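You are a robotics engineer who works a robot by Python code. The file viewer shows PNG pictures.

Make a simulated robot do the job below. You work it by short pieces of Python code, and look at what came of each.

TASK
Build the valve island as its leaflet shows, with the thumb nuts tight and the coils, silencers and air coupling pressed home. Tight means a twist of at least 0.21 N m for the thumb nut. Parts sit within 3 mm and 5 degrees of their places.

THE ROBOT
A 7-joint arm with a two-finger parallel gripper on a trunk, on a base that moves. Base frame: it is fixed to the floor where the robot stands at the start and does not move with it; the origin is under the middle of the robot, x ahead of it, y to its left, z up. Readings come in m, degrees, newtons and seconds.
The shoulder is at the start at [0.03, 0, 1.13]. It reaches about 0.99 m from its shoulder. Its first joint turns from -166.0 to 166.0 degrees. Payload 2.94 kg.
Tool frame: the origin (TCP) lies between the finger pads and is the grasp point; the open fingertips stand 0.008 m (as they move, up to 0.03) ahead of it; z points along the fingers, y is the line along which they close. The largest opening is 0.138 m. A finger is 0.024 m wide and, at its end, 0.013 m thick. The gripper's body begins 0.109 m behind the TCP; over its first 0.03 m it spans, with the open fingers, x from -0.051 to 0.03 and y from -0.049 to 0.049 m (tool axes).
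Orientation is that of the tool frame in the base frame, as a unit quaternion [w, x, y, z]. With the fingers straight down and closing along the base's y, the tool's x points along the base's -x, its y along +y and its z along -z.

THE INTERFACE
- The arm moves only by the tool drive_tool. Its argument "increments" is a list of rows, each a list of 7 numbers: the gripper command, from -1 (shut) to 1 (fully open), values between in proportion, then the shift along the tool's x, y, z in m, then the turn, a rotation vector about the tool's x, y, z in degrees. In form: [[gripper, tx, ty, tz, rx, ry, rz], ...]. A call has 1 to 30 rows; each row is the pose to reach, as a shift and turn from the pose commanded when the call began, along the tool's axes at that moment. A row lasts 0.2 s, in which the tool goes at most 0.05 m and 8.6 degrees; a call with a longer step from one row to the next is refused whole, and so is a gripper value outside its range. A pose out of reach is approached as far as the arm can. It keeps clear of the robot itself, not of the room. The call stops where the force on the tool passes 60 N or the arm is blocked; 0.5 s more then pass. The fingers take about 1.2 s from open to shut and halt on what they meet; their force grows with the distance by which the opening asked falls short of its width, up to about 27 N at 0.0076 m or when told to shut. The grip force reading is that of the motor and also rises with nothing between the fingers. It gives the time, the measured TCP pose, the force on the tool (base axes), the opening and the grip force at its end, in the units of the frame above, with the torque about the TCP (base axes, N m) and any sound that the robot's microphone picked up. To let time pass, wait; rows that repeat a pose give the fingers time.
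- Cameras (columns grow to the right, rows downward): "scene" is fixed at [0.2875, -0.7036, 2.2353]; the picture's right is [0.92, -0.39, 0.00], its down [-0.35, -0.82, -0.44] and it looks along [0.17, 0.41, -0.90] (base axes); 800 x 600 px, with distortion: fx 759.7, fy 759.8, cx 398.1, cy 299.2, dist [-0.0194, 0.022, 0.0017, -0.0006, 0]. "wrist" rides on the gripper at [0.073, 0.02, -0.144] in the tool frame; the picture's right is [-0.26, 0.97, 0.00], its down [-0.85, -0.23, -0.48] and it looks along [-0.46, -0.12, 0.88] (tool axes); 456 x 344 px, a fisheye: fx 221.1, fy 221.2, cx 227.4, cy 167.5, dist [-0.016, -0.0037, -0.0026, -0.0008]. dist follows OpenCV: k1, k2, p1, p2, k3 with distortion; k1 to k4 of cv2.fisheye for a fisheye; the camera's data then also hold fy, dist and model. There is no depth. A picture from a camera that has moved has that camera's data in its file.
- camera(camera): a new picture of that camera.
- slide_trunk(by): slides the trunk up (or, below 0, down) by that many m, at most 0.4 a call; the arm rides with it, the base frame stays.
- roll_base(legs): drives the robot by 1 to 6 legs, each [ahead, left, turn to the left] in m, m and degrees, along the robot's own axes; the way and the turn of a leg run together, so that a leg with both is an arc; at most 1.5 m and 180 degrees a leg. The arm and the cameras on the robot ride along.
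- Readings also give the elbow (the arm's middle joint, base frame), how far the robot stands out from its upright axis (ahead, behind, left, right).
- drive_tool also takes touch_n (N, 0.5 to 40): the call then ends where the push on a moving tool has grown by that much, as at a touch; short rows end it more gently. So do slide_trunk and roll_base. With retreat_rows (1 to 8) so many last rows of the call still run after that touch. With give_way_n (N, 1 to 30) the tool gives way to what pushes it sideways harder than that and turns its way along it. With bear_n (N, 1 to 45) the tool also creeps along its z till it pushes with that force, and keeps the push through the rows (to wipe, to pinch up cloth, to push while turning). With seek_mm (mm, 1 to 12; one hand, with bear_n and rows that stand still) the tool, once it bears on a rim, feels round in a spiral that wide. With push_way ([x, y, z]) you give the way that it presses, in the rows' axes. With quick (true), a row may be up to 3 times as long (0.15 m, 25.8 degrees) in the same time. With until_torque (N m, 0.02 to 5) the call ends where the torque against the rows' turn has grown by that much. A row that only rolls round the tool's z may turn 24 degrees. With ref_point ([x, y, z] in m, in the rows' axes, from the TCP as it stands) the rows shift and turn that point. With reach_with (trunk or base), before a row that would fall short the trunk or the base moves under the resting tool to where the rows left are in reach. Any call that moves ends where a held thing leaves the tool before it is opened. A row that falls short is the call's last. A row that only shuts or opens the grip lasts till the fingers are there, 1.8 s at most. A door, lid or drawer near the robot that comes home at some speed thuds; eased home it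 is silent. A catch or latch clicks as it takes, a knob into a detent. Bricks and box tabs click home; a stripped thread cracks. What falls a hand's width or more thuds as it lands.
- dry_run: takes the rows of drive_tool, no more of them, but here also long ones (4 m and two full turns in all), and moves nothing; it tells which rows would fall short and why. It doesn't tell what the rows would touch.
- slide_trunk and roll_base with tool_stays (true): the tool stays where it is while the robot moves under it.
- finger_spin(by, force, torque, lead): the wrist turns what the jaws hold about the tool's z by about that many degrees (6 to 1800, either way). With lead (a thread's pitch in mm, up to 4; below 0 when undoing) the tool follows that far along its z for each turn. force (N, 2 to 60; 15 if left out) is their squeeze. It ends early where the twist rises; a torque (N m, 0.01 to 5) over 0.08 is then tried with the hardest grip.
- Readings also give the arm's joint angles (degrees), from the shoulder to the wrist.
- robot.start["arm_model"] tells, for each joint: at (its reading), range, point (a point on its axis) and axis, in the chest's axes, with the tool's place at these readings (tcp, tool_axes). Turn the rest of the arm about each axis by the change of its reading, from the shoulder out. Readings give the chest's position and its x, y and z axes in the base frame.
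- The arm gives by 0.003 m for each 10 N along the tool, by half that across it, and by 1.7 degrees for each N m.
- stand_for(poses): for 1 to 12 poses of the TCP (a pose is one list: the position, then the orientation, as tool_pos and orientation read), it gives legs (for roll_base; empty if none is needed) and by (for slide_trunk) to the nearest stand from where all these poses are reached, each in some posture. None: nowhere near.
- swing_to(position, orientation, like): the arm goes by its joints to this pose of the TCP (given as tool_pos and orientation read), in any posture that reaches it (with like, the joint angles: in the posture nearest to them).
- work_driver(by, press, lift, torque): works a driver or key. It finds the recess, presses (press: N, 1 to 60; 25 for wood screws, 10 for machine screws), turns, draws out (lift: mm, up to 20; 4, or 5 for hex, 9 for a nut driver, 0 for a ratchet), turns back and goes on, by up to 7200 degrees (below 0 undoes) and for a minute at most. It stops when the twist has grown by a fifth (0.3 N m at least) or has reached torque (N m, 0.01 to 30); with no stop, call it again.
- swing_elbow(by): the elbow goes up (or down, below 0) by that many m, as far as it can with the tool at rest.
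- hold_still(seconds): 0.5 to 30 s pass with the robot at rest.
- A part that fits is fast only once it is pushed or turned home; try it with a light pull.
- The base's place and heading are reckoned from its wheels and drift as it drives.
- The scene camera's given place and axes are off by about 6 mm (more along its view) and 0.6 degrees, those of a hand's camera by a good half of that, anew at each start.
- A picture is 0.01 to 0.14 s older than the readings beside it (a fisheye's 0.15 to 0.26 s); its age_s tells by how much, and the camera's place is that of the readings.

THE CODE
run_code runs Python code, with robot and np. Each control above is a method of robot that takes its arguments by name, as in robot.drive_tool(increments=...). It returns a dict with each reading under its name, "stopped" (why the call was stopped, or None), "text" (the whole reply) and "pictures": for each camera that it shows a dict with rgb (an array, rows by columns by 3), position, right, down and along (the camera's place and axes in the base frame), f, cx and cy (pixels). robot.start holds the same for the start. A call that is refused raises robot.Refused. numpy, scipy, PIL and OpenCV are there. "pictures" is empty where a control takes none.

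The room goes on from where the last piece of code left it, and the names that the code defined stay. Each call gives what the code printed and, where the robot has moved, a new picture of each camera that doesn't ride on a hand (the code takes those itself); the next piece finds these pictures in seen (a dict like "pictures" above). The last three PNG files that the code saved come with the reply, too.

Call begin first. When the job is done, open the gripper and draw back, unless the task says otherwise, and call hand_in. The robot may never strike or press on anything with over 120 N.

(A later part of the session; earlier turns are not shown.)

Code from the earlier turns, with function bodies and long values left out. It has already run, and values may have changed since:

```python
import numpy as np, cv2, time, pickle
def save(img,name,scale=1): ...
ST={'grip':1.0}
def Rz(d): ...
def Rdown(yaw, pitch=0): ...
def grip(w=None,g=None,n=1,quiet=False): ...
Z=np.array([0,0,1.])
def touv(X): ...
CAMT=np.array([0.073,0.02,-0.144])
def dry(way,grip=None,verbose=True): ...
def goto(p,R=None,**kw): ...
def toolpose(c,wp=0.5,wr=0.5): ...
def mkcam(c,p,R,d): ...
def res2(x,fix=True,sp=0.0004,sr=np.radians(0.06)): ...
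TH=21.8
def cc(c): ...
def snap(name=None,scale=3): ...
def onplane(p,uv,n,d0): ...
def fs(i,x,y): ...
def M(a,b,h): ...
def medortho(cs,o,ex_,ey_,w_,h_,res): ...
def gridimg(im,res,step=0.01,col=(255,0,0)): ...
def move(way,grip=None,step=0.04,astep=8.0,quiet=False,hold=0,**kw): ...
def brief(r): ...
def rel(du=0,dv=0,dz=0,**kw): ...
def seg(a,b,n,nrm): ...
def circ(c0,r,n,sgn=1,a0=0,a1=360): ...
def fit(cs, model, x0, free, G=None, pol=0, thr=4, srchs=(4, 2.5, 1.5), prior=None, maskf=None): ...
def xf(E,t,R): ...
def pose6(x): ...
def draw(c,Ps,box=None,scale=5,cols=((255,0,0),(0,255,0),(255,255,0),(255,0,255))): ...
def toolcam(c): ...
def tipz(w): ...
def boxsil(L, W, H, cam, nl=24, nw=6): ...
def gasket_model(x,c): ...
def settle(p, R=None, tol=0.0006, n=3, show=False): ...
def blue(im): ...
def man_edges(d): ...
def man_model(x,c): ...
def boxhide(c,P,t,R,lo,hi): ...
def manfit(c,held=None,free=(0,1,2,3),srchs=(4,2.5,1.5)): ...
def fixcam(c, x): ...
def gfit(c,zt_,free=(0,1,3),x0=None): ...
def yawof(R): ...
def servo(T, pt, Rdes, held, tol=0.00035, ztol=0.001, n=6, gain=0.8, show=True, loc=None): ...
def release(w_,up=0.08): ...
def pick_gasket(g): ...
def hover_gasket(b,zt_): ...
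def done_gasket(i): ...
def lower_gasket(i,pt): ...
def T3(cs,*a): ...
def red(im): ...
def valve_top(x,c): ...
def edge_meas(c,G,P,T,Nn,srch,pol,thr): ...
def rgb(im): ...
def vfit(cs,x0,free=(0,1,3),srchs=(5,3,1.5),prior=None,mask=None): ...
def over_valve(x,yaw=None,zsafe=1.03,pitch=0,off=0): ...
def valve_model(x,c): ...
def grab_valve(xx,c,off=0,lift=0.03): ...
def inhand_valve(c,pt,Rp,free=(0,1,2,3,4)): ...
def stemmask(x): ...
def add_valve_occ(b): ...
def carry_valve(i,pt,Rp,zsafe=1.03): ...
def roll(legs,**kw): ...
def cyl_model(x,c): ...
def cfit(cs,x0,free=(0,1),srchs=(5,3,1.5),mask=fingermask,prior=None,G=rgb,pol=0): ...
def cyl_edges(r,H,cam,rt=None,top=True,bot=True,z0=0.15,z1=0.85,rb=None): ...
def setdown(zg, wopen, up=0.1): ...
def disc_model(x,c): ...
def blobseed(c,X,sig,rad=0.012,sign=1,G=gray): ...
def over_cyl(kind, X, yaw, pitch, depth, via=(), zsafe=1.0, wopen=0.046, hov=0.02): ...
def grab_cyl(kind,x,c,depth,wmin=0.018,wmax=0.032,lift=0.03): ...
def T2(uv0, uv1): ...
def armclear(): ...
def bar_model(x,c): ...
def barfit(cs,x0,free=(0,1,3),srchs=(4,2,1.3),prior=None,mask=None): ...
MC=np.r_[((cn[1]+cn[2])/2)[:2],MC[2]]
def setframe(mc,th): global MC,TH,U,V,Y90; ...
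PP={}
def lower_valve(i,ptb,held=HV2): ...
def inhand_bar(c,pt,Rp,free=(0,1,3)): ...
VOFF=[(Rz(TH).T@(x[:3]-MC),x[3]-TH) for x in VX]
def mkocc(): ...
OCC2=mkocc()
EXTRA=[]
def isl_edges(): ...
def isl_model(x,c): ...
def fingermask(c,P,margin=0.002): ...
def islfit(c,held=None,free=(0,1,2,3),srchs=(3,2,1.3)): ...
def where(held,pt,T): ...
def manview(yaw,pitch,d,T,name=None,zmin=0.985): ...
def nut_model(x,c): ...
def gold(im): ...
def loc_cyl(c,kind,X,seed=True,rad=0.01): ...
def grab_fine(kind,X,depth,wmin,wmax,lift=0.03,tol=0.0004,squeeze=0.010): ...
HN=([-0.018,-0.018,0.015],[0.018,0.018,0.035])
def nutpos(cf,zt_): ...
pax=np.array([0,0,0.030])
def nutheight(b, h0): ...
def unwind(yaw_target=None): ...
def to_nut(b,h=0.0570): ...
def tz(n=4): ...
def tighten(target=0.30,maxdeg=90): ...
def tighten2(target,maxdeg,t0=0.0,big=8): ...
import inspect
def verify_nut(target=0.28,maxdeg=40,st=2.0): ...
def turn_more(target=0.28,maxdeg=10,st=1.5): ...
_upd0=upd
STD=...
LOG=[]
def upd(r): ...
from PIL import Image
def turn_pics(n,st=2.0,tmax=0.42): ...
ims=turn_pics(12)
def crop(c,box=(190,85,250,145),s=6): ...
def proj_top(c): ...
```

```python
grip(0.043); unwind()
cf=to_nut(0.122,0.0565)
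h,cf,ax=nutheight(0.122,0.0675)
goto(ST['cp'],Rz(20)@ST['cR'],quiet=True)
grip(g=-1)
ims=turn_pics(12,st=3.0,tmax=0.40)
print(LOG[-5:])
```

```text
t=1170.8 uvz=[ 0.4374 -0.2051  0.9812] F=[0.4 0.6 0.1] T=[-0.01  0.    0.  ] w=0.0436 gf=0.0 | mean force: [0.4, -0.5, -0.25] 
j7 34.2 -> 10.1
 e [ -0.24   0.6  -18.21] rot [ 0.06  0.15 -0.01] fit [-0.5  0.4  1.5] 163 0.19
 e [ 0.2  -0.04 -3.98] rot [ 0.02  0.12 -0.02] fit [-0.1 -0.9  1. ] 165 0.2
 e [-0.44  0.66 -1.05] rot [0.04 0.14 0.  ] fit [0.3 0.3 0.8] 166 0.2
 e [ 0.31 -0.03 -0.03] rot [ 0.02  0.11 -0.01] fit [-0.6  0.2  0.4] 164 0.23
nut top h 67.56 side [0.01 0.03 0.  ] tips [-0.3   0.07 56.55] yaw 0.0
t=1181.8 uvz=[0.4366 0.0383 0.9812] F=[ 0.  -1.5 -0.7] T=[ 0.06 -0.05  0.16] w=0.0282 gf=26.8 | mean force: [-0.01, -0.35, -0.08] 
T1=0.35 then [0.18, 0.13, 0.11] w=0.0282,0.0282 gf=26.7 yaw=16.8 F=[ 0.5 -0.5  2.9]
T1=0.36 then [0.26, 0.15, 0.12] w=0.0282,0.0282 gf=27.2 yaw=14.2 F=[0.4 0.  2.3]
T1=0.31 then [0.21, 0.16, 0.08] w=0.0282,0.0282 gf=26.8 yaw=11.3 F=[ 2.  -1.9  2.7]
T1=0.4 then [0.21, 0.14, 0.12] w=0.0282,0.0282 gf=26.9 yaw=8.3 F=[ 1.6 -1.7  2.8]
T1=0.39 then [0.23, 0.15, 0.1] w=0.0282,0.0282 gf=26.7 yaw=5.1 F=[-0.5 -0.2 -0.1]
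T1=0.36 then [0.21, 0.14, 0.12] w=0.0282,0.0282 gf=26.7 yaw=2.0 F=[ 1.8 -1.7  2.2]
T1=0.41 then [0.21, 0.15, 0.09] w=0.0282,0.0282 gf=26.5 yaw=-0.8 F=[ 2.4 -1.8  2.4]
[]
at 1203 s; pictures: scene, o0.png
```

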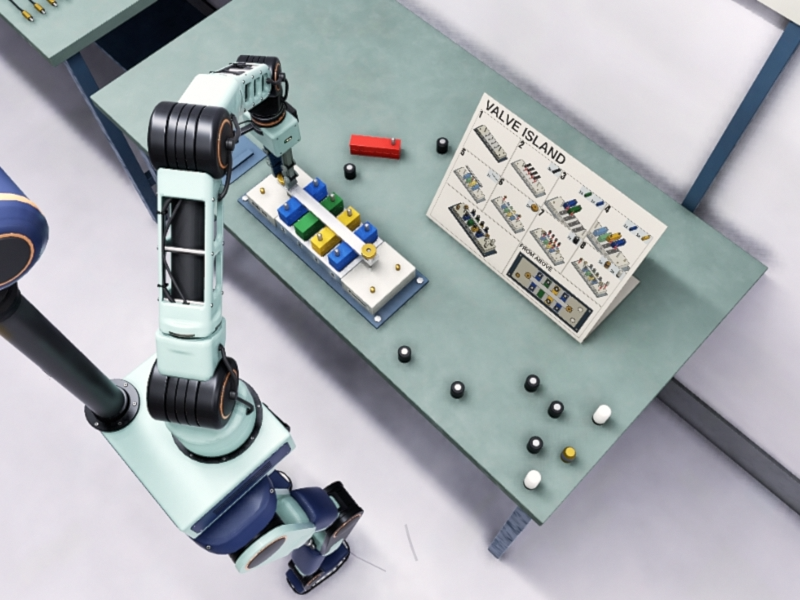

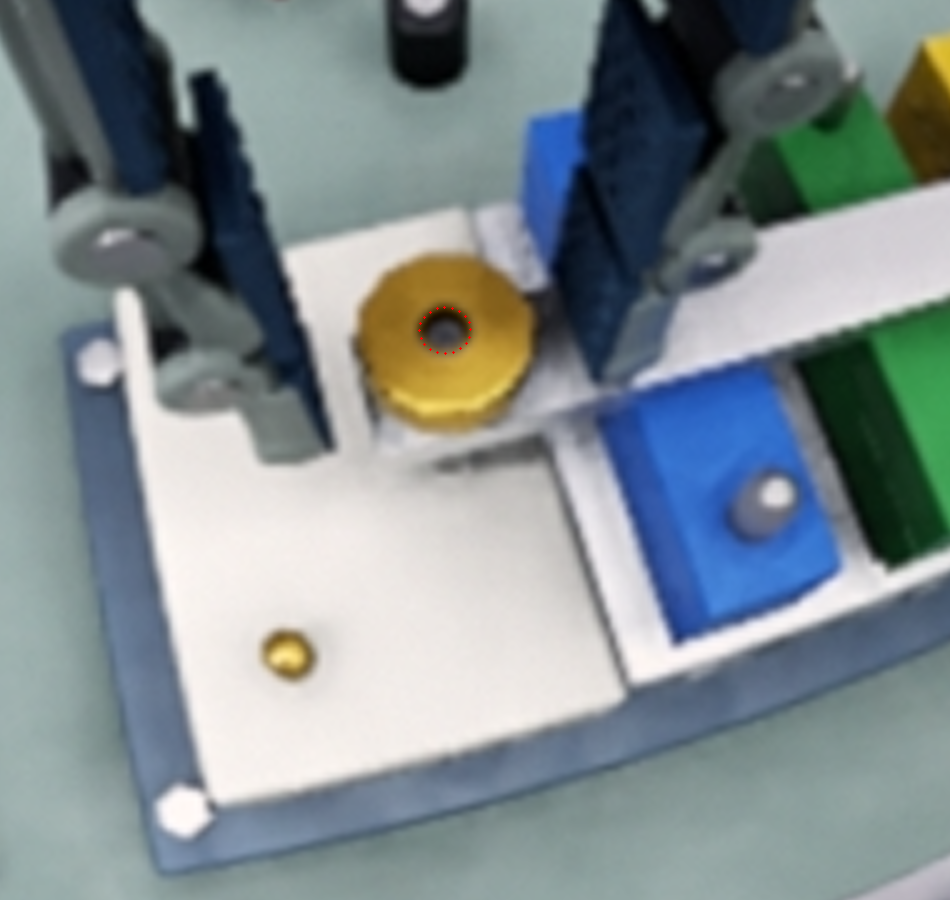

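```python
def turn_firm(n,st=4.0,tmax=0.52,hold=0.27):
    for i in range(n):
        goto(ST['cp'],Rz(-st)@ST['cR'],quiet=True,astep=1)
        t1=ST['r']['wrist_torque'][2]; w1=ST['r']['gripper_width']
        ts=[upd(robot.hold_still(seconds=0.5))['wrist_torque'][2] for k in range(3)]
        print(f'T1={t1} then {ts} w={w1} yaw={yawof(ST["R"])-TH:.1f} j7={ST["r"]["joint angles"][6]} F={touv(np.array(ST["r"]["mean force"])).round(1)}')
        if t1>tmax or ts[-1]>hold or LOG: break
turn_firm(12)
```

```text
T1=0.38 then [0.23, 0.16, 0.11] w=0.0282 yaw=-4.6 j7=44.2 F=[ 0.2 -0.5  2.7]
T1=0.4 then [0.27, 0.14, 0.13] w=0.0282 yaw=-8.7 j7=47.7 F=[-0.1  0.3  0. ]
T1=0.44 then [0.23, 0.16, 0.15] w=0.0282 yaw=-12.8 j7=50.9 F=[-0.1  0.3  2.2]
T1=0.42 then [0.22, 0.14, 0.12] w=0.0282 yaw=-17.1 j7=54.6 F=[0.1 0.2 2.5]
T1=0.46 then [0.24, 0.2, 0.15] w=0.0282 yaw=-20.7 j7=57.8 F=[0.2 0.2 0.3]
T1=0.48 then [0.25, 0.18, 0.13] w=0.0282 yaw=-24.7 j7=61.3 F=[1.7 2.  2.2]
T1=0.46 then [0.27, 0.17, 0.13] w=0.0282 yaw=-29.1 j7=64.9 F=[1.4 2.  4.1]
T1=0.45 then [0.24, 0.19, 0.15] w=0.0282 yaw=-32.8 j7=68.3 F=[0.1 0.2 0.3]
T1=0.41 then [0.24, 0.2, 0.17] w=0.0289 yaw=-36.6 j7=71.6 F=[1.6 2.5 0.2]
T1=0.33 then [0.2, 0.17, 0.12] w=0.0293 yaw=-40.7 j7=75.1 F=[1.1 2.9 2.6]
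T1=0.32 then [0.23, 0.14, 0.16] w=0.0295 yaw=-44.7 j7=78.4 F=[1.1 2.6 2.4]
T1=0.31 then [0.2, 0.18, 0.14] w=0.0295 yaw=-48.9 j7=82.3 F=[1.7 2.1 0.1]
at 1235 s; pictures: scene
```

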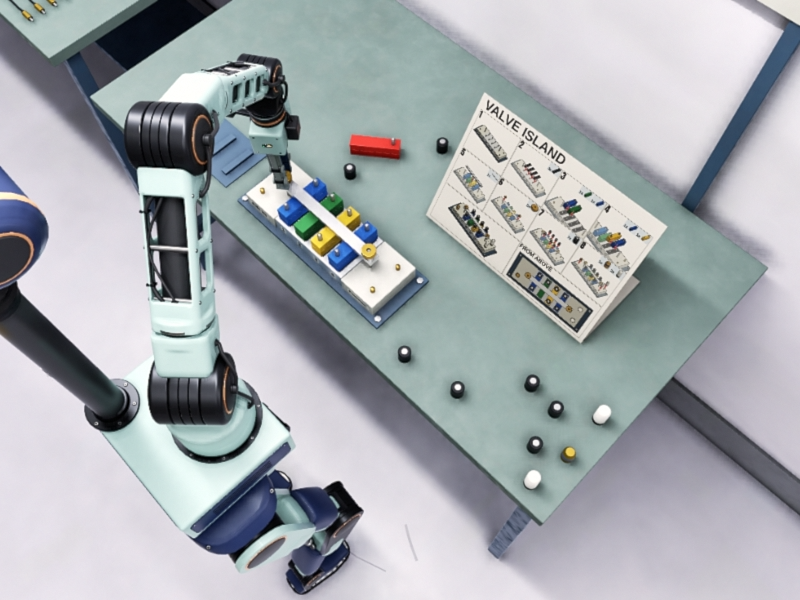

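```python
grip(0.043); unwind()
cf=servo(M(0,0.122,0.0560),pax,Rdown(TH),HN,tol=0.0006,ztol=0.001,loc=islfit,n=4,show=False)
h,cf,ax=nutheight(0.122,0.0675)
goto(ST['cp'],Rz(10)@ST['cR'],quiet=True)
grip(g=-1)
turn_firm(10,st=1.0,tmax=0.40)
```

```text
t=1235.7 uvz=[0.4359 0.0385 0.9812] F=[ 0.4  0.2 -0.1] T=[-0.05 -0.01 -0.02] w=0.0428 gf=0.1 | mean force: [0.48, 0.95, -0.62] 
j7 82.3 -> 40.1
nut top h 67.33 side [0.01 0.05 0.  ] tips [ 0.57 -0.11 55.63] yaw -0.0
t=1241.3 uvz=[0.4381 0.0393 0.9789] F=[-0.5  0.   0.8] T=[0.02 0.01 0.1 ] w=0.0279 gf=27.2 | mean force: [0.23, -0.32, -0.2] 
T1=0.37 then [0.22, 0.2, 0.19] w=0.0279 yaw=9.3 j7=31.8 F=[ 2.  -1.9  0.3]
T1=0.34 then [0.32, 0.2, 0.14] w=0.0279 yaw=8.3 j7=32.9 F=[ 3.7 -0.   0.2]
T1=0.38 then [0.17, 0.19, 0.16] w=0.0279 yaw=7.3 j7=33.7 F=[ 2.9 -0.5 -0.2]
T1=0.35 then [0.24, 0.18, 0.13] w=0.0279 yaw=6.0 j7=34.7 F=[1.8 2.  0. ]
T1=0.36 then [0.26, 0.18, 0.19] w=0.0279 yaw=5.3 j7=35.5 F=[2.3 2.2 0.2]
T1=0.41 then [0.26, 0.18, 0.15] w=0.0279 yaw=4.2 j7=36.3 F=[1.9 2.3 0.3]
at 1254 s; pictures: scene, o0.png
```

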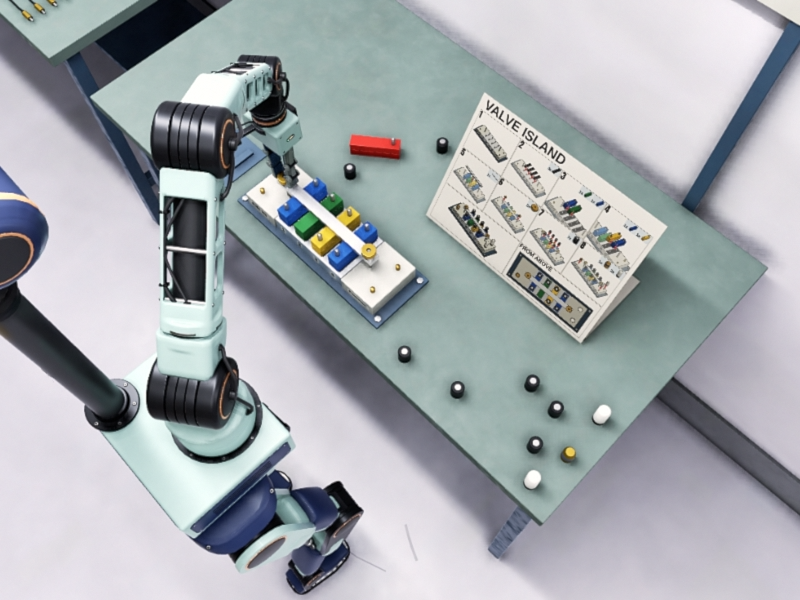

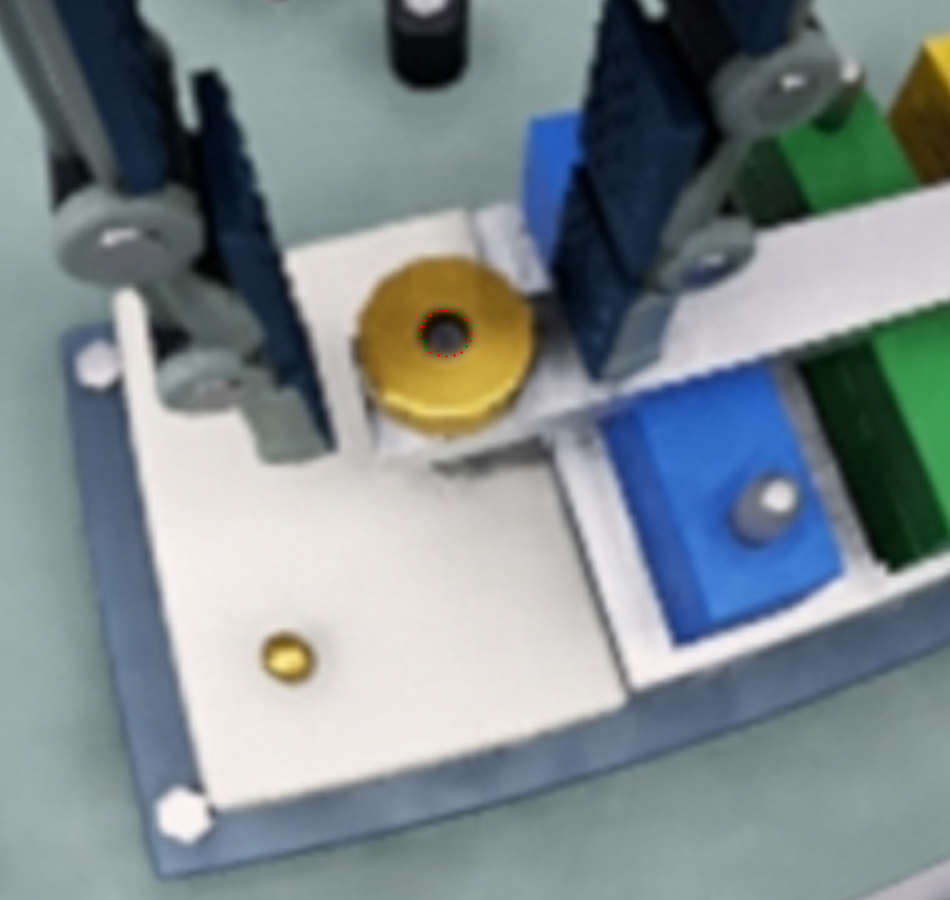

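```python
grip(0.043); unwind(); rel(dz=0.07,step=0.02,quiet=True)
print({k:touv(v).round(4) for k,v in PP.items()})
print(VOFF,OCC2,EXTRA,HN)
```

```text
t=1254.6 uvz=[0.4378 0.0387 0.9803] F=[ 0.3  0.6 -0.2] T=[-0.01  0.03  0.02] w=0.0428 gf=0.1 | mean force: [0.64, 0.75, -0.07] 
j7 36.3 -> 40.0
{'D': array([ 0.3781, -0.4978,  0.8879]), 'G': array([ 0.4867, -0.5912,  0.8789]), 'E': array([ 0.4781, -0.6538,  0.8813]), 'F': array([ 0.3997, -0.6681,  0.8831]), 'nut1': array([ 0.4015, -0.5696,  0.8636]), 'nut2': array([ 0.5823, -0.6782,  0.8627]), 'coupl': array([ 0.4275, -0.718 ,  0.8906]), 'sil1': array([ 0.3469, -0.704 ,  0.9086]), 'C': array([ 0.3601, -0.3777,  0.8826]), 'sil2': array([ 0.5239, -0.7208,  0.9055]), 'A': array([0.5767, 0.0066, 0.8826]), 'B': array([ 0.7632, -0.0883,  0.8826])}
[(array([0.0013, 0.0755, 0.0402]), np.float64(-0.04050382365518601)), (array([0.0003, 0.0248, 0.0402]), np.float64(-0.07171282209630192)), (array([-0.0002, -0.0247,  0.0402]), np.float64(0.22093032405697954)), (array([ 0.    , -0.0738,  0.0402]), np.float64(-0.05928957851398664))] [([-0.0055, 0.11649999999999999, 0.001], [0.0055, 0.1275, 0.064]), ([-0.0055, -0.1275, 0.001], [0.0055, -0.11649999999999999, 0.064]), ([np.float64(-0.05322954251151996), np.float64(0.06202845480906469), 0.001], [np.float64(0.05577045748848004), np.float64(0.08902845480906468), 0.0395]), ([np.float64(-0.04522954251151996), np.float64(0.06902845480906468), 0.041], [np.float64(-0.032229542511519965), np.float64(0.08202845480906469), 0.059]), ([np.float64(0.03477045748848004), np.float64(0.06902845480906468), 0.041], [np.float64(0.047770457488480036), np.float64(0.08202845480906469), 0.059]), ([np.float64(-0.05423799790171416), np.float64(0.011281084498628515), 0.001], [np.float64(0.05476200209828584), np.float64(0.03828108449862851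), 0.0395]), ([np.float64(-0.04623799790171416), np.float64(0.018281084498628516), 0.041], [np.float64(-0.03323799790171416), np.float64(0.031281084498628514), 0.059]), ([np.float64(0.033762002098285844), np.float64(0.018281084498628516), 0.041], [np.float64(0.04676200209828584), np.float64(0.031281084498628514), 0.059]), ([np.float64(-0.054683314859265364), np.float64(-0.0382221383866392), 0.001], [np.float64(0.054316685140734636), np.float64(-0.011222138386639201), 0.0395]), ([np.float64(-0.046683314859265364), np.float64(-0.0312221383866392), 0.041], [np.float64(-0.033683314859265366), np.float64(-0.018222138386639202), 0.059]), ([np.float64(0.03331668514073464), np.float64(-0.0312221383866392), 0.041], [np.float64(0.046316685140734636), np.float64(-0.018222138386639202), 0.059]), ([np.float64(-0.0544617134105596), np.float64(-0.08734193047966907), 0.001], [np.float64(0.0545382865894404), np.float64(-0.06034193047966907), 0.0395]), ([np.float64(-0.0464617134105596), np.float64(-0.08034193047966907), 0.041], [np.float64(-0.033461713410559604), np.float64(-0.06734193047966906), 0.059]), ([np.float64(0.0335382865894404), np.float64(-0.08034193047966907), 0.041], [np.float64(0.0465382865894404), np.float64(-0.06734193047966906), 0.059])] [([-0.0135, -0.14, 0.0405], [0.0135, 0.14, 0.052]), ([-0.017, -0.139, 0.05], [0.017, -0.105, 0.072]), ([-0.017, 0.105, 0.05], [0.017, 0.139, 0.07])] ([-0.018, -0.018, 0.015], [0.018, 0.018, 0.035])
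at 1256 s; pictures: scene
```

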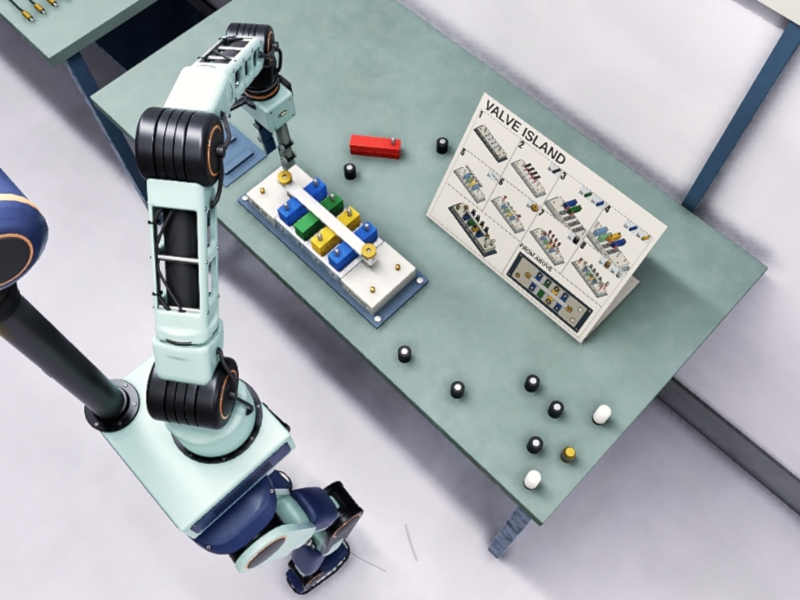

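```python
def sidepose(b,pitch=65,a=-0.085,h=0.09):
    R=Rdown(TH,pitch); return M(a,b,h)-R@CAMT,R
p1,R1=sidepose(0.122); p2,R2=sidepose(-0.122)
print(touv(p1),touv(p2),CAMT)
way=[(np.r_[ST['cp'][:2],1.09],Rdown(TH)),(p1+Z*0.08,R1),(p1,R1),(p2,R2)]
print(dry(way))
```

```text
[0.5132 0.0192 0.9895] [ 0.5132 -0.2248  0.9895] [ 0.073  0.02  -0.144]
would fall short: row 9 (row 9: joint 4, 5, 7 at its end (1 is at the shoulder); short by 0.01 m and 0.0 degrees; the last pose is in reach with the trunk moved by 0.05 m; with reach_with the robot looks for a place from which the rows are in reach)
False
at 1256 s; pictures: scene
```

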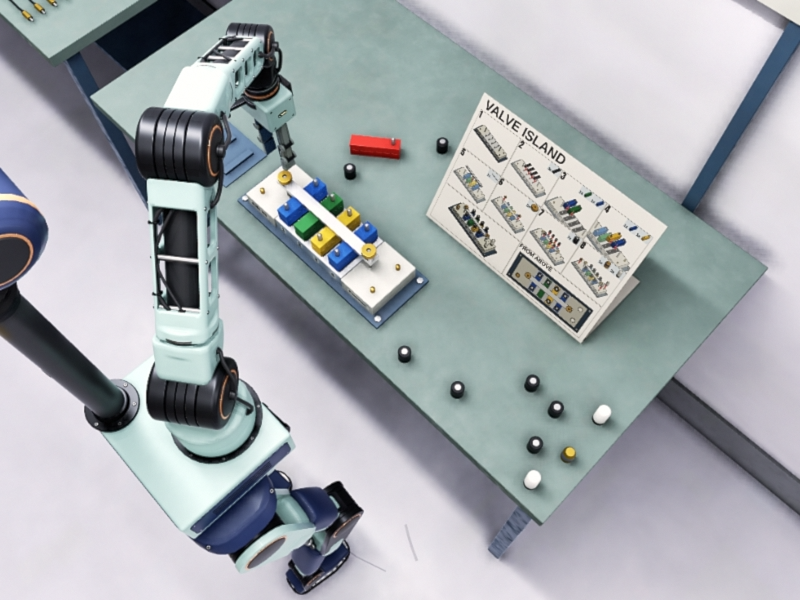

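```python
cf=to_nut(0.122,0.0555)
goto(ST['cp'],Rz(49.5)@ST['cR'],quiet=True)
grip(g=-1)
def creep(maxdeg,s=1.5,Tt=0.35,nmax=40):
    tot=0
    for i in range(nmax):
        goto(ST['cp'],Rz(-s)@ST['cR'],quiet=True,astep=s/14.5); tot+=s
        t1=ST['r']['wrist_torque'][2]; w=ST['r']['gripper_width']
        msg=f'{tot:.1f} s={s:.2f} T1={t1} w={w} yaw={yawof(ST["R"])-TH:.1f} j7={ST["r"]["joint angles"][6]} F={touv(np.array(ST["r"]["mean force"] if "mean force" in ST["r"] else ST["r"]["wrist_force"])).round(1)}'
        firm=False
        if t1>Tt+0.04 or i%5==4:
            ts=[upd(robot.hold_still(seconds=0.5))['wrist_torque'][2] for k in range(3)]; msg+=f' then {ts}'
            firm=np.mean(ts[1:])>0.30
        print(msg)
        if firm or LOG or w>0.0288 or tot>=maxdeg or ST['bad']: break
        s=float(np.clip(s*np.clip(Tt/max(t1,0.05),0.6,1.3)**0.7,0.5,4))
    return tot,s
tot,s=creep(30)
```

```text
e [ -0.29   0.07 -18.83] rot [0.14 0.08 0.03] fit [-0.1  0.4  1.4] 163 0.17
 e [-0.39 -0.12 -5.02] rot [0.14 0.09 0.04] fit [-0.   0.5 -0.2] 164 0.2
 e [-0.11 -0.63 -0.81] rot [0.14 0.07 0.06] fit [-0.1  0.3  0.7] 165 0.21
 e [ 0.08 -0.64  0.23] rot [0.13 0.16 0.03] fit [0.6 0.5 0.1] 167 0.2
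 e [-0.7   0.    0.08] rot [0.11 0.08 0.05] fit [-0.6  1.2  0.2] 162 0.21
t=1267.3 uvz=[0.4376 0.0406 0.9816] F=[-1.2  1.   0.2] T=[0.03 0.01 0.03] w=0.028 gf=26.8 | mean force: [-0.27, 0.05, 0.08] 
1.5 s=1.50 T1=0.15 w=0.028 yaw=48.6 j7=-2.1 F=[ 1.5 -0.4  0.3]
3.3 s=1.80 T1=0.39 w=0.028 yaw=46.9 j7=-0.6 F=[ 1.2  0.1 -0.1] then [0.16, 0.16, 0.11]
5.0 s=1.67 T1=0.2 w=0.028 yaw=45.3 j7=0.8 F=[ 1.2  1.8 -0.9]
7.0 s=2.01 T1=0.33 w=0.028 yaw=43.0 j7=2.5 F=[1.  3.1 3.1]
9.1 s=2.09 T1=0.29 w=0.028 yaw=41.0 j7=4.3 F=[ 0.4 -0.1  0. ] then [0.18, 0.15, 0.15]
11.5 s=2.39 T1=0.44 w=0.0284 yaw=38.6 j7=6.5 F=[1.3 0.3 0.2] then [0.28, 0.22, 0.12]
13.5 s=2.03 T1=0.34 w=0.0284 yaw=36.6 j7=8.2 F=[ 1.7  1.2 -0.1]
15.6 s=2.07 T1=0.35 w=0.0284 yaw=34.6 j7=10.0 F=[0.8 0.3 2.3]
17.6 s=2.07 T1=0.27 w=0.0284 yaw=32.6 j7=11.7 F=[1.4 1.9 0.5]
20.1 s=2.49 T1=0.35 w=0.0284 yaw=30.0 j7=14.1 F=[3.  1.7 0.1] then [0.23, 0.2, 0.13]
22.6 s=2.49 T1=0.28 w=0.0284 yaw=27.7 j7=15.9 F=[-0.3  1.6  3.3]
25.5 s=2.91 T1=0.42 w=0.0284 yaw=24.9 j7=18.4 F=[0.3 0.3 2.9] then [0.22, 0.19, 0.15]
28.1 s=2.56 T1=0.23 w=0.0287 yaw=22.1 j7=20.8 F=[3.2 2.1 0. ]
31.2 s=3.08 T1=0.34 w=0.0287 yaw=19.2 j7=23.2 F=[-0.   1.5 -0.7]
at 1319 s; pictures: scene
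```

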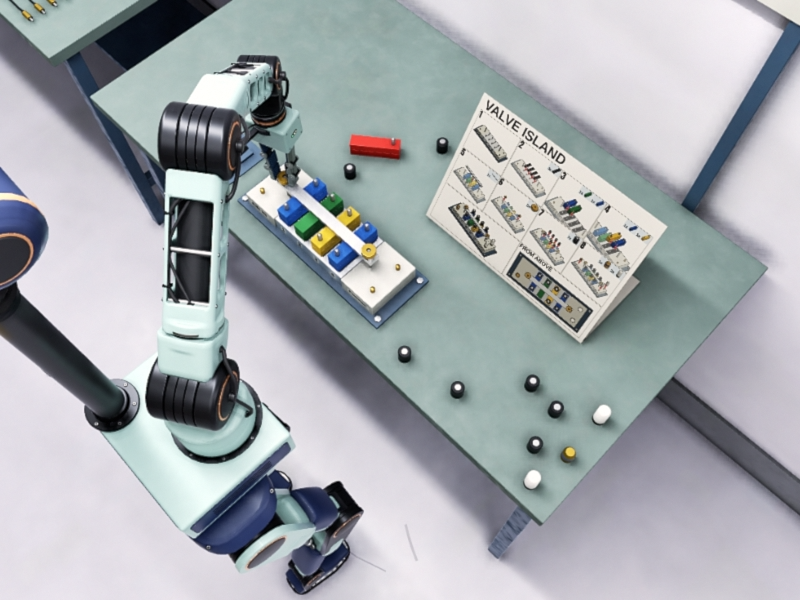

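```python
print([upd(robot.hold_still(seconds=1.0))['wrist_torque'][2] for k in range(12)])
goto(ST['cp'],Rz(-1)@ST['cR'],quiet=True,astep=1); print(ST['r']['wrist_torque'][2],[upd(robot.hold_still(seconds=1.0))['wrist_torque'][2] for k in range(12)],ST['r']['gripper_width'],yawof(ST['R'])-TH,yawof(ST['cR'])-TH)
```

```text
[0.25, 0.15, 0.14, 0.14, 0.16, 0.14, 0.15, 0.13, 0.15, 0.13, 0.16, 0.15]
0.4 [0.22, 0.14, 0.17, 0.15, 0.13, 0.17, 0.14, 0.16, 0.15, 0.13, 0.14, 0.12] 0.0287 17.824127062752236 17.354297959896204
at 1343 s; pictures: scene
```

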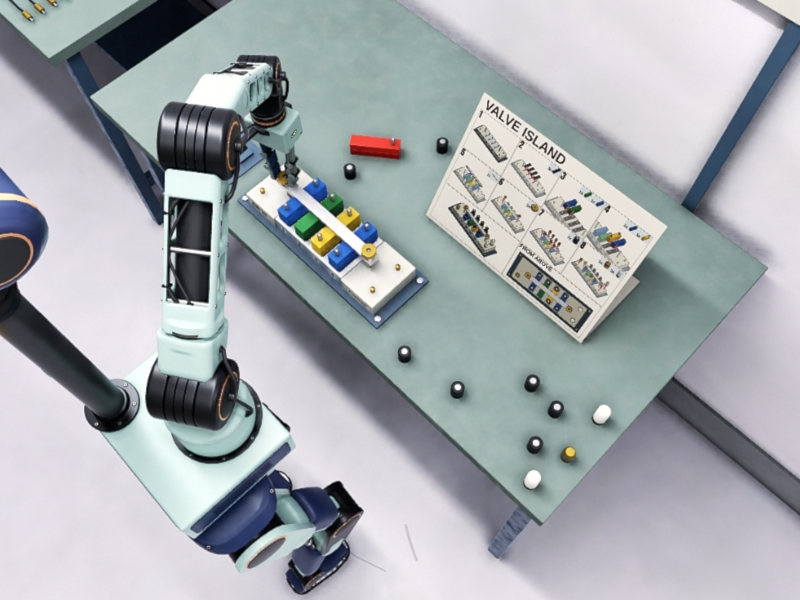

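```python
def reflat():
    for k in range(8):
        goto(ST['cp'],Rz(1)@ST['cR'],quiet=True,astep=1)
        t=ST['r']['wrist_torque'][2]; w=ST['r']['gripper_width']
        if t<-0.12 or w<=0.0280: break
    print('reflat',k+1,t,w)
def creep(maxdeg,s=2.4,nmax=60):
    tot=0; firm=False
    for i in range(nmax):
        goto(ST['cp'],Rz(-s)@ST['cR'],quiet=True,astep=s/14.5); tot+=s
        t1=ST['r']['wrist_torque'][2]; w=ST['r']['gripper_width']
        msg=f'{tot:.1f} T1={t1} w={w} yaw={yawof(ST["R"])-TH:.1f} j7={ST["r"]["joint angles"][6]} F={touv(np.array(ST["r"]["wrist_force"])).round(1)}'
        if t1>0.41 or i%4==3 or w>0.0286:
            upd(robot.hold_still(seconds=1.5)); ts=[upd(robot.hold_still(seconds=0.5))['wrist_torque'][2] for k in range(3)]; msg+=f' then {ts}'
            firm=np.mean(ts)>0.25
            print(msg)
        if firm or LOG or tot>=maxdeg or ST['bad']: break
        if w>0.0286: reflat()
    return tot,firm
reflat()
print(creep(60),LOG)
```

```text
reflat 5 0.13 0.0276
4.8 T1=0.45 w=0.0285 yaw=18.3 j7=23.7 F=[-1.2  0.2 -0.1] then [0.18, 0.16, 0.17]
9.6 T1=0.46 w=0.0285 yaw=13.6 j7=27.7 F=[-1.9  2.2  2.1] then [0.18, 0.23, 0.18]
14.4 T1=0.43 w=0.0285 yaw=8.8 j7=32.0 F=[-1.9  0.6 -0.7] then [0.19, 0.18, 0.17]
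16.8 T1=0.46 w=0.0285 yaw=6.3 j7=34.0 F=[-1.9  1.7 -0.2] then [0.19, 0.17, 0.17]
19.2 T1=0.42 w=0.0285 yaw=3.9 j7=36.5 F=[-1.2  1.5 -0.1] then [0.2, 0.16, 0.15]
24.0 T1=0.34 w=0.029 yaw=-0.9 j7=40.4 F=[-1.9  1.9  0. ] then [0.2, 0.2, 0.17]
reflat 6 -0.15 0.0281
28.8 T1=0.38 w=0.0281 yaw=0.4 j7=39.4 F=[2.  1.8 0.5] then [0.14, 0.2, 0.15]
31.2 T1=0.47 w=0.0281 yaw=-1.9 j7=41.5 F=[2.4 2.6 0.4] then [0.16, 0.21, 0.21]
33.6 T1=0.48 w=0.0281 yaw=-4.4 j7=43.7 F=[ 1.4  3.  -0.1] then [0.19, 0.17, 0.19]
38.4 T1=0.28 w=0.0286 yaw=-9.4 j7=47.8 F=[ 0.1  0.4 -1.9] then [0.25, 0.22, 0.23]
43.2 T1=0.45 w=0.0286 yaw=-14.1 j7=51.7 F=[-1.3 -1.6 -0.1] then [0.2, 0.2, 0.18]
45.6 T1=0.43 w=0.0288 yaw=-16.5 j7=53.8 F=[ 0.1 -0.9  0.3] then [0.2, 0.18, 0.19]
reflat 6 -0.19 0.0277
48.0 T1=0.38 w=0.0277 yaw=-12.9 j7=51.0 F=[0.5 1.7 0.3] then [0.2, 0.23, 0.21]
50.4 T1=0.45 w=0.0277 yaw=-15.2 j7=53.0 F=[1.5 0.7 0.1] then [0.21, 0.21, 0.22]
52.8 T1=0.44 w=0.0283 yaw=-17.6 j7=55.0 F=[-1.  -0.5  1.9] then [0.4, 0.46, 0.41]
(52.79999999999998, np.True_) []
at 1467 s; pictures: scene
```

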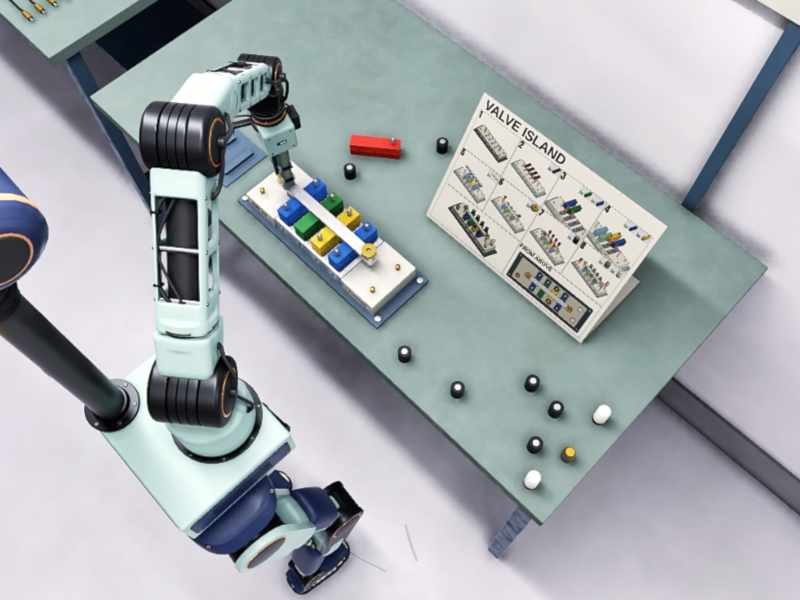

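```python
print([upd(robot.hold_still(seconds=1.0))['wrist_torque'][2] for k in range(5)])
goto(ST['cp'],Rz(-1)@ST['cR'],quiet=True,astep=0.5); print(ST['r']['wrist_torque'][2],[upd(robot.hold_still(seconds=1.0))['wrist_torque'][2] for k in range(5)],ST['r']['gripper_width'])
grip(0.043); unwind()
h,cf,ax=nutheight(0.122,0.0675)
cf=to_nut(-0.122,0.056)
h,cf,ax=nutheight(-0.122,0.0675)
goto(ST['cp'],Rz(23.5)@ST['cR'],quiet=True)
grip(g=-1)
turn_firm(8,st=1.0,tmax=0.5,hold=0.30)
print([upd(robot.hold_still(seconds=1.0))['wrist_torque'][2] for k in range(5)],LOG)
```

```text
[0.39, 0.39, 0.37, 0.39, 0.35]
0.47 [0.46, 0.42, 0.42, 0.42, 0.39] 0.0283
t=1478.1 uvz=[0.4371 0.0392 0.9813] F=[ 0.6 -0.1  0.6] T=[ 0.01 -0.    0.02] w=0.043 gf=0.1 | mean force: [0.0, 0.32, 0.42] 
j7 56.6 -> 39.9
nut top h 67.31 side [0.02 0.15 0.  ] tips [-0.31  0.06 55.78] yaw -0.1
 e [ -0.6   0.5 -20.3] rot [0.12 0.04 0.23] fit [ 0.1  0.1 -0.1] 157 0.17
 e [-0.24  0.65 -3.12] rot [ 0.09 -0.01 -0.3 ] fit [ 0.4 -0.3  0.1] 162 0.2
 e [ 0.15  0.86 -2.03] rot [ 0.05 -0.04  0.2 ] fit [-0.4 -0.   0.7] 162 0.21
 e [ 0.19 -0.62  0.05] rot [ 0.05 -0.03  0.18] fit [ 0.4 -0.4  0.1] 164 0.18
 e [ 0.12 -0.6   0.05] rot [ 0.05 -0.03  0.18] fit [ 0.4 -0.4  0.1] 163 0.2
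nut top h 67.79 side [0.03 0.26 0.  ] tips [-0.13  0.59 55.97] yaw -0.2
t=1489.6 uvz=[ 0.4364 -0.205   0.9803] F=[ 0.7 -1.1  0. ] T=[-0.02 -0.04 -0.07] w=0.0281 gf=26.4 | mean force: [0.0, -0.63, -0.01] 
T1=0.16 then [0.15, 0.14, 0.09] w=0.0281 yaw=22.7 j7=-8.9 F=[ 1.9 -1.7 -0.1]
T1=0.22 then [0.16, 0.13, 0.16] w=0.0275 yaw=21.7 j7=-8.4 F=[ 2.  -2.2  0.3]
T1=0.32 then [0.34, 0.29, 0.3] w=0.0275 yaw=21.2 j7=-8.0 F=[ 0.3 -0.4 -0.1]
T1=0.44 then [0.4, 0.4, 0.39] w=0.0281 yaw=20.2 j7=-7.2 F=[-0.9 -0.5 -3.5]
[0.41, 0.35, 0.35, 0.35, 0.33] []
at 1504 s; pictures: scene, o0.png
```

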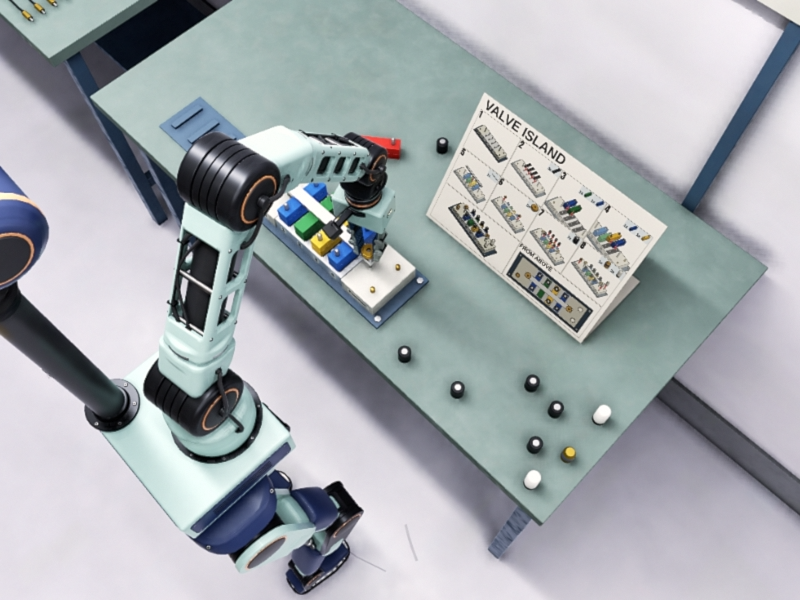

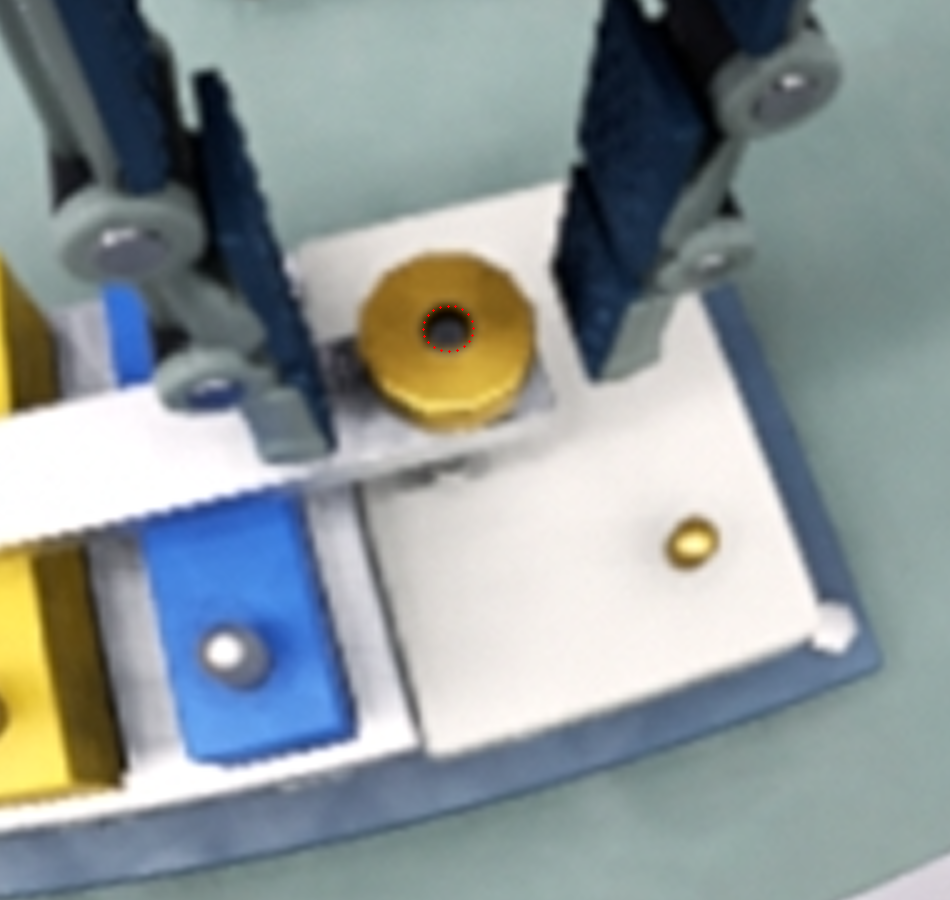

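```python
grip(0.043); unwind(); rel(dz=0.06,step=0.02,quiet=True)
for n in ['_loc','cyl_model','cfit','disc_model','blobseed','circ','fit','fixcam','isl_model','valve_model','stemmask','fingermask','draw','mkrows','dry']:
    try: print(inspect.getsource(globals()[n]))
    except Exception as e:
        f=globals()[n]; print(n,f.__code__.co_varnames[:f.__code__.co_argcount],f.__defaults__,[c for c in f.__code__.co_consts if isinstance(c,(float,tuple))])
```

```text
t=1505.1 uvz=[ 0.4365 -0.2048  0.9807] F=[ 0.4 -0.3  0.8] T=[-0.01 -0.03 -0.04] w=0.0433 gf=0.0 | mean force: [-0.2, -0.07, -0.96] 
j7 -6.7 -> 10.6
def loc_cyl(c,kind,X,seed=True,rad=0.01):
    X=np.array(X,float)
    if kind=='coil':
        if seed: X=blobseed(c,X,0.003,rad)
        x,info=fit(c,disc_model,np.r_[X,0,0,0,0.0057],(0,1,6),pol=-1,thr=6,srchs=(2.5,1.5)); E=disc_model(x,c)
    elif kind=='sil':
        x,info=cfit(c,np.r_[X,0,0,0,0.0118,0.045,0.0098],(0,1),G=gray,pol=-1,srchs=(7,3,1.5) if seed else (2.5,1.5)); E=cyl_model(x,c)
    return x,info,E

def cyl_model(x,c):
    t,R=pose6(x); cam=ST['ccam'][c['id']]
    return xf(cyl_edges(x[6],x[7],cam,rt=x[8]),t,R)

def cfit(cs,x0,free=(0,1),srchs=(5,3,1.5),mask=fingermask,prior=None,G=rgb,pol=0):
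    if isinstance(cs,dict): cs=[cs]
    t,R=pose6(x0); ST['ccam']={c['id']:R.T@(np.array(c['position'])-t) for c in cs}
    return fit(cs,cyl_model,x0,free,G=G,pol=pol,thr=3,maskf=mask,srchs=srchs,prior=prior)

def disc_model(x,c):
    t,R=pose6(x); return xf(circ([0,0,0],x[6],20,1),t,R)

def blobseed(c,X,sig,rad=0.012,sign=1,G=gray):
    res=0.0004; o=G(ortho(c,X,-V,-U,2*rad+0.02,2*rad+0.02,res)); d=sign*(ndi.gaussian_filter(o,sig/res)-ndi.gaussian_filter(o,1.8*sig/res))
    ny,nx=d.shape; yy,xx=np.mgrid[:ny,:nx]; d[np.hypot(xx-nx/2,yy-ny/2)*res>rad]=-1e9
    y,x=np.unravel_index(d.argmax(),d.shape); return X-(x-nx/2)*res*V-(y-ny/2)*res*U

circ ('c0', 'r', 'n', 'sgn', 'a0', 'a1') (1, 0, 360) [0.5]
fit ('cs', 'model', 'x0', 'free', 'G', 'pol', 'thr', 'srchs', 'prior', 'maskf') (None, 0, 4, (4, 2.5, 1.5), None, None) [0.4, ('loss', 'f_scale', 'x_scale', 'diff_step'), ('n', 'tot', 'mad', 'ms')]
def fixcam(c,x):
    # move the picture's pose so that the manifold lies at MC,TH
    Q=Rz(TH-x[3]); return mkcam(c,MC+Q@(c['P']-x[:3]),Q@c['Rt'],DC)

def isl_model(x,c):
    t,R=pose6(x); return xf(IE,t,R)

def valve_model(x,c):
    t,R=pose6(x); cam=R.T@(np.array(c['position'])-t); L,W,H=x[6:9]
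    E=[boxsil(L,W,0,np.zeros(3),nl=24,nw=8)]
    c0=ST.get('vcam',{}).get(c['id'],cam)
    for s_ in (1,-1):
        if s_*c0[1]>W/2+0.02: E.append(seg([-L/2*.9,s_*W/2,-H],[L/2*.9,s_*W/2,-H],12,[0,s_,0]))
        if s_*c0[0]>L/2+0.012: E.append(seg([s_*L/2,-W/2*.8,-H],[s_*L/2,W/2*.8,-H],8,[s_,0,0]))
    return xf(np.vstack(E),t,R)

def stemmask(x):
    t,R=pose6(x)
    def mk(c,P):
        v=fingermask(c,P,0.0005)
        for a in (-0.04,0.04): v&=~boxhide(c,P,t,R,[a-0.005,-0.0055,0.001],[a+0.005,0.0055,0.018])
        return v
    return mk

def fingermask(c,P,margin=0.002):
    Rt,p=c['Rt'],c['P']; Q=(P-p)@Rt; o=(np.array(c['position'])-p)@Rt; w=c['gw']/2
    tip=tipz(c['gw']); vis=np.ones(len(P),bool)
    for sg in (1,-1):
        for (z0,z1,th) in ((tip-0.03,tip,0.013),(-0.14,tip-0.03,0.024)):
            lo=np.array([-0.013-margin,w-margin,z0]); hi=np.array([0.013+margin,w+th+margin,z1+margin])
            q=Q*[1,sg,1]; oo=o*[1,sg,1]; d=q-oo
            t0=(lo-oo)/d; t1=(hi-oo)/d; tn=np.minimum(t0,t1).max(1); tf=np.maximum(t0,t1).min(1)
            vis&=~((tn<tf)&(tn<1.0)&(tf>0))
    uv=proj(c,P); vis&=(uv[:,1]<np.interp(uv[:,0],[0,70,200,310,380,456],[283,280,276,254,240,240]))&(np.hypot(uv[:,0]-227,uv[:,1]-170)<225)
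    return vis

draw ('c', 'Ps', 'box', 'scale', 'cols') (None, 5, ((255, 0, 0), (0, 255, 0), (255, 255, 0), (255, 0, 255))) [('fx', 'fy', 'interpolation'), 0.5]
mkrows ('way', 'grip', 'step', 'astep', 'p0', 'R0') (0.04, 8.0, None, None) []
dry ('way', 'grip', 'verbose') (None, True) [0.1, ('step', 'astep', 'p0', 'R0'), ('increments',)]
at 1507 s; pictures: scene
```

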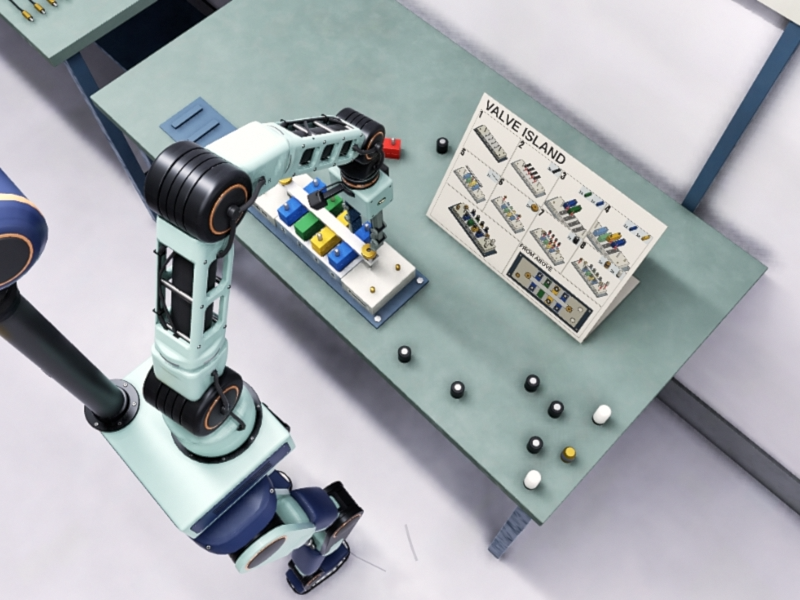

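```python
STEMS=[(i,a) for a in (0.040,-0.040) for i in range(4) if not (i==1 and a<0)]
def stem(i,a,h=0.0402): t=VOFF[i][0]; return M(t[0]+a,t[1],h)
grip(0.06,quiet=True)
cs=[]
for b in (-0.04,0.045):
    goto(M(0.01,b,0.115),Rdown(TH),quiet=True); c=snap(); x,info=islfit(c); cf=fixcam(c,x); cs.append(cf); print(info['n'],info['mad'])
    Es=[xf(circ([0,0,0],0.005,16,1),stem(i,a),Rz(TH)) for i,a in STEMS]+[xf(circ([0,0,0],0.003,8,1),stem(i,a,0.057),Rz(TH)) for i,a in STEMS]
    save(draw(cf,[np.vstack(Es[:7]),np.vstack(Es[7:]),isl_model(np.r_[MC,TH,0,0],cf)],box=(110,50,350,250),scale=5),f'o{len(cs)}.png')
```

```text
175 0.20142083194030697
172 0.2243754688723844
at 1510 s; pictures: scene, o1.png, o2.png
```

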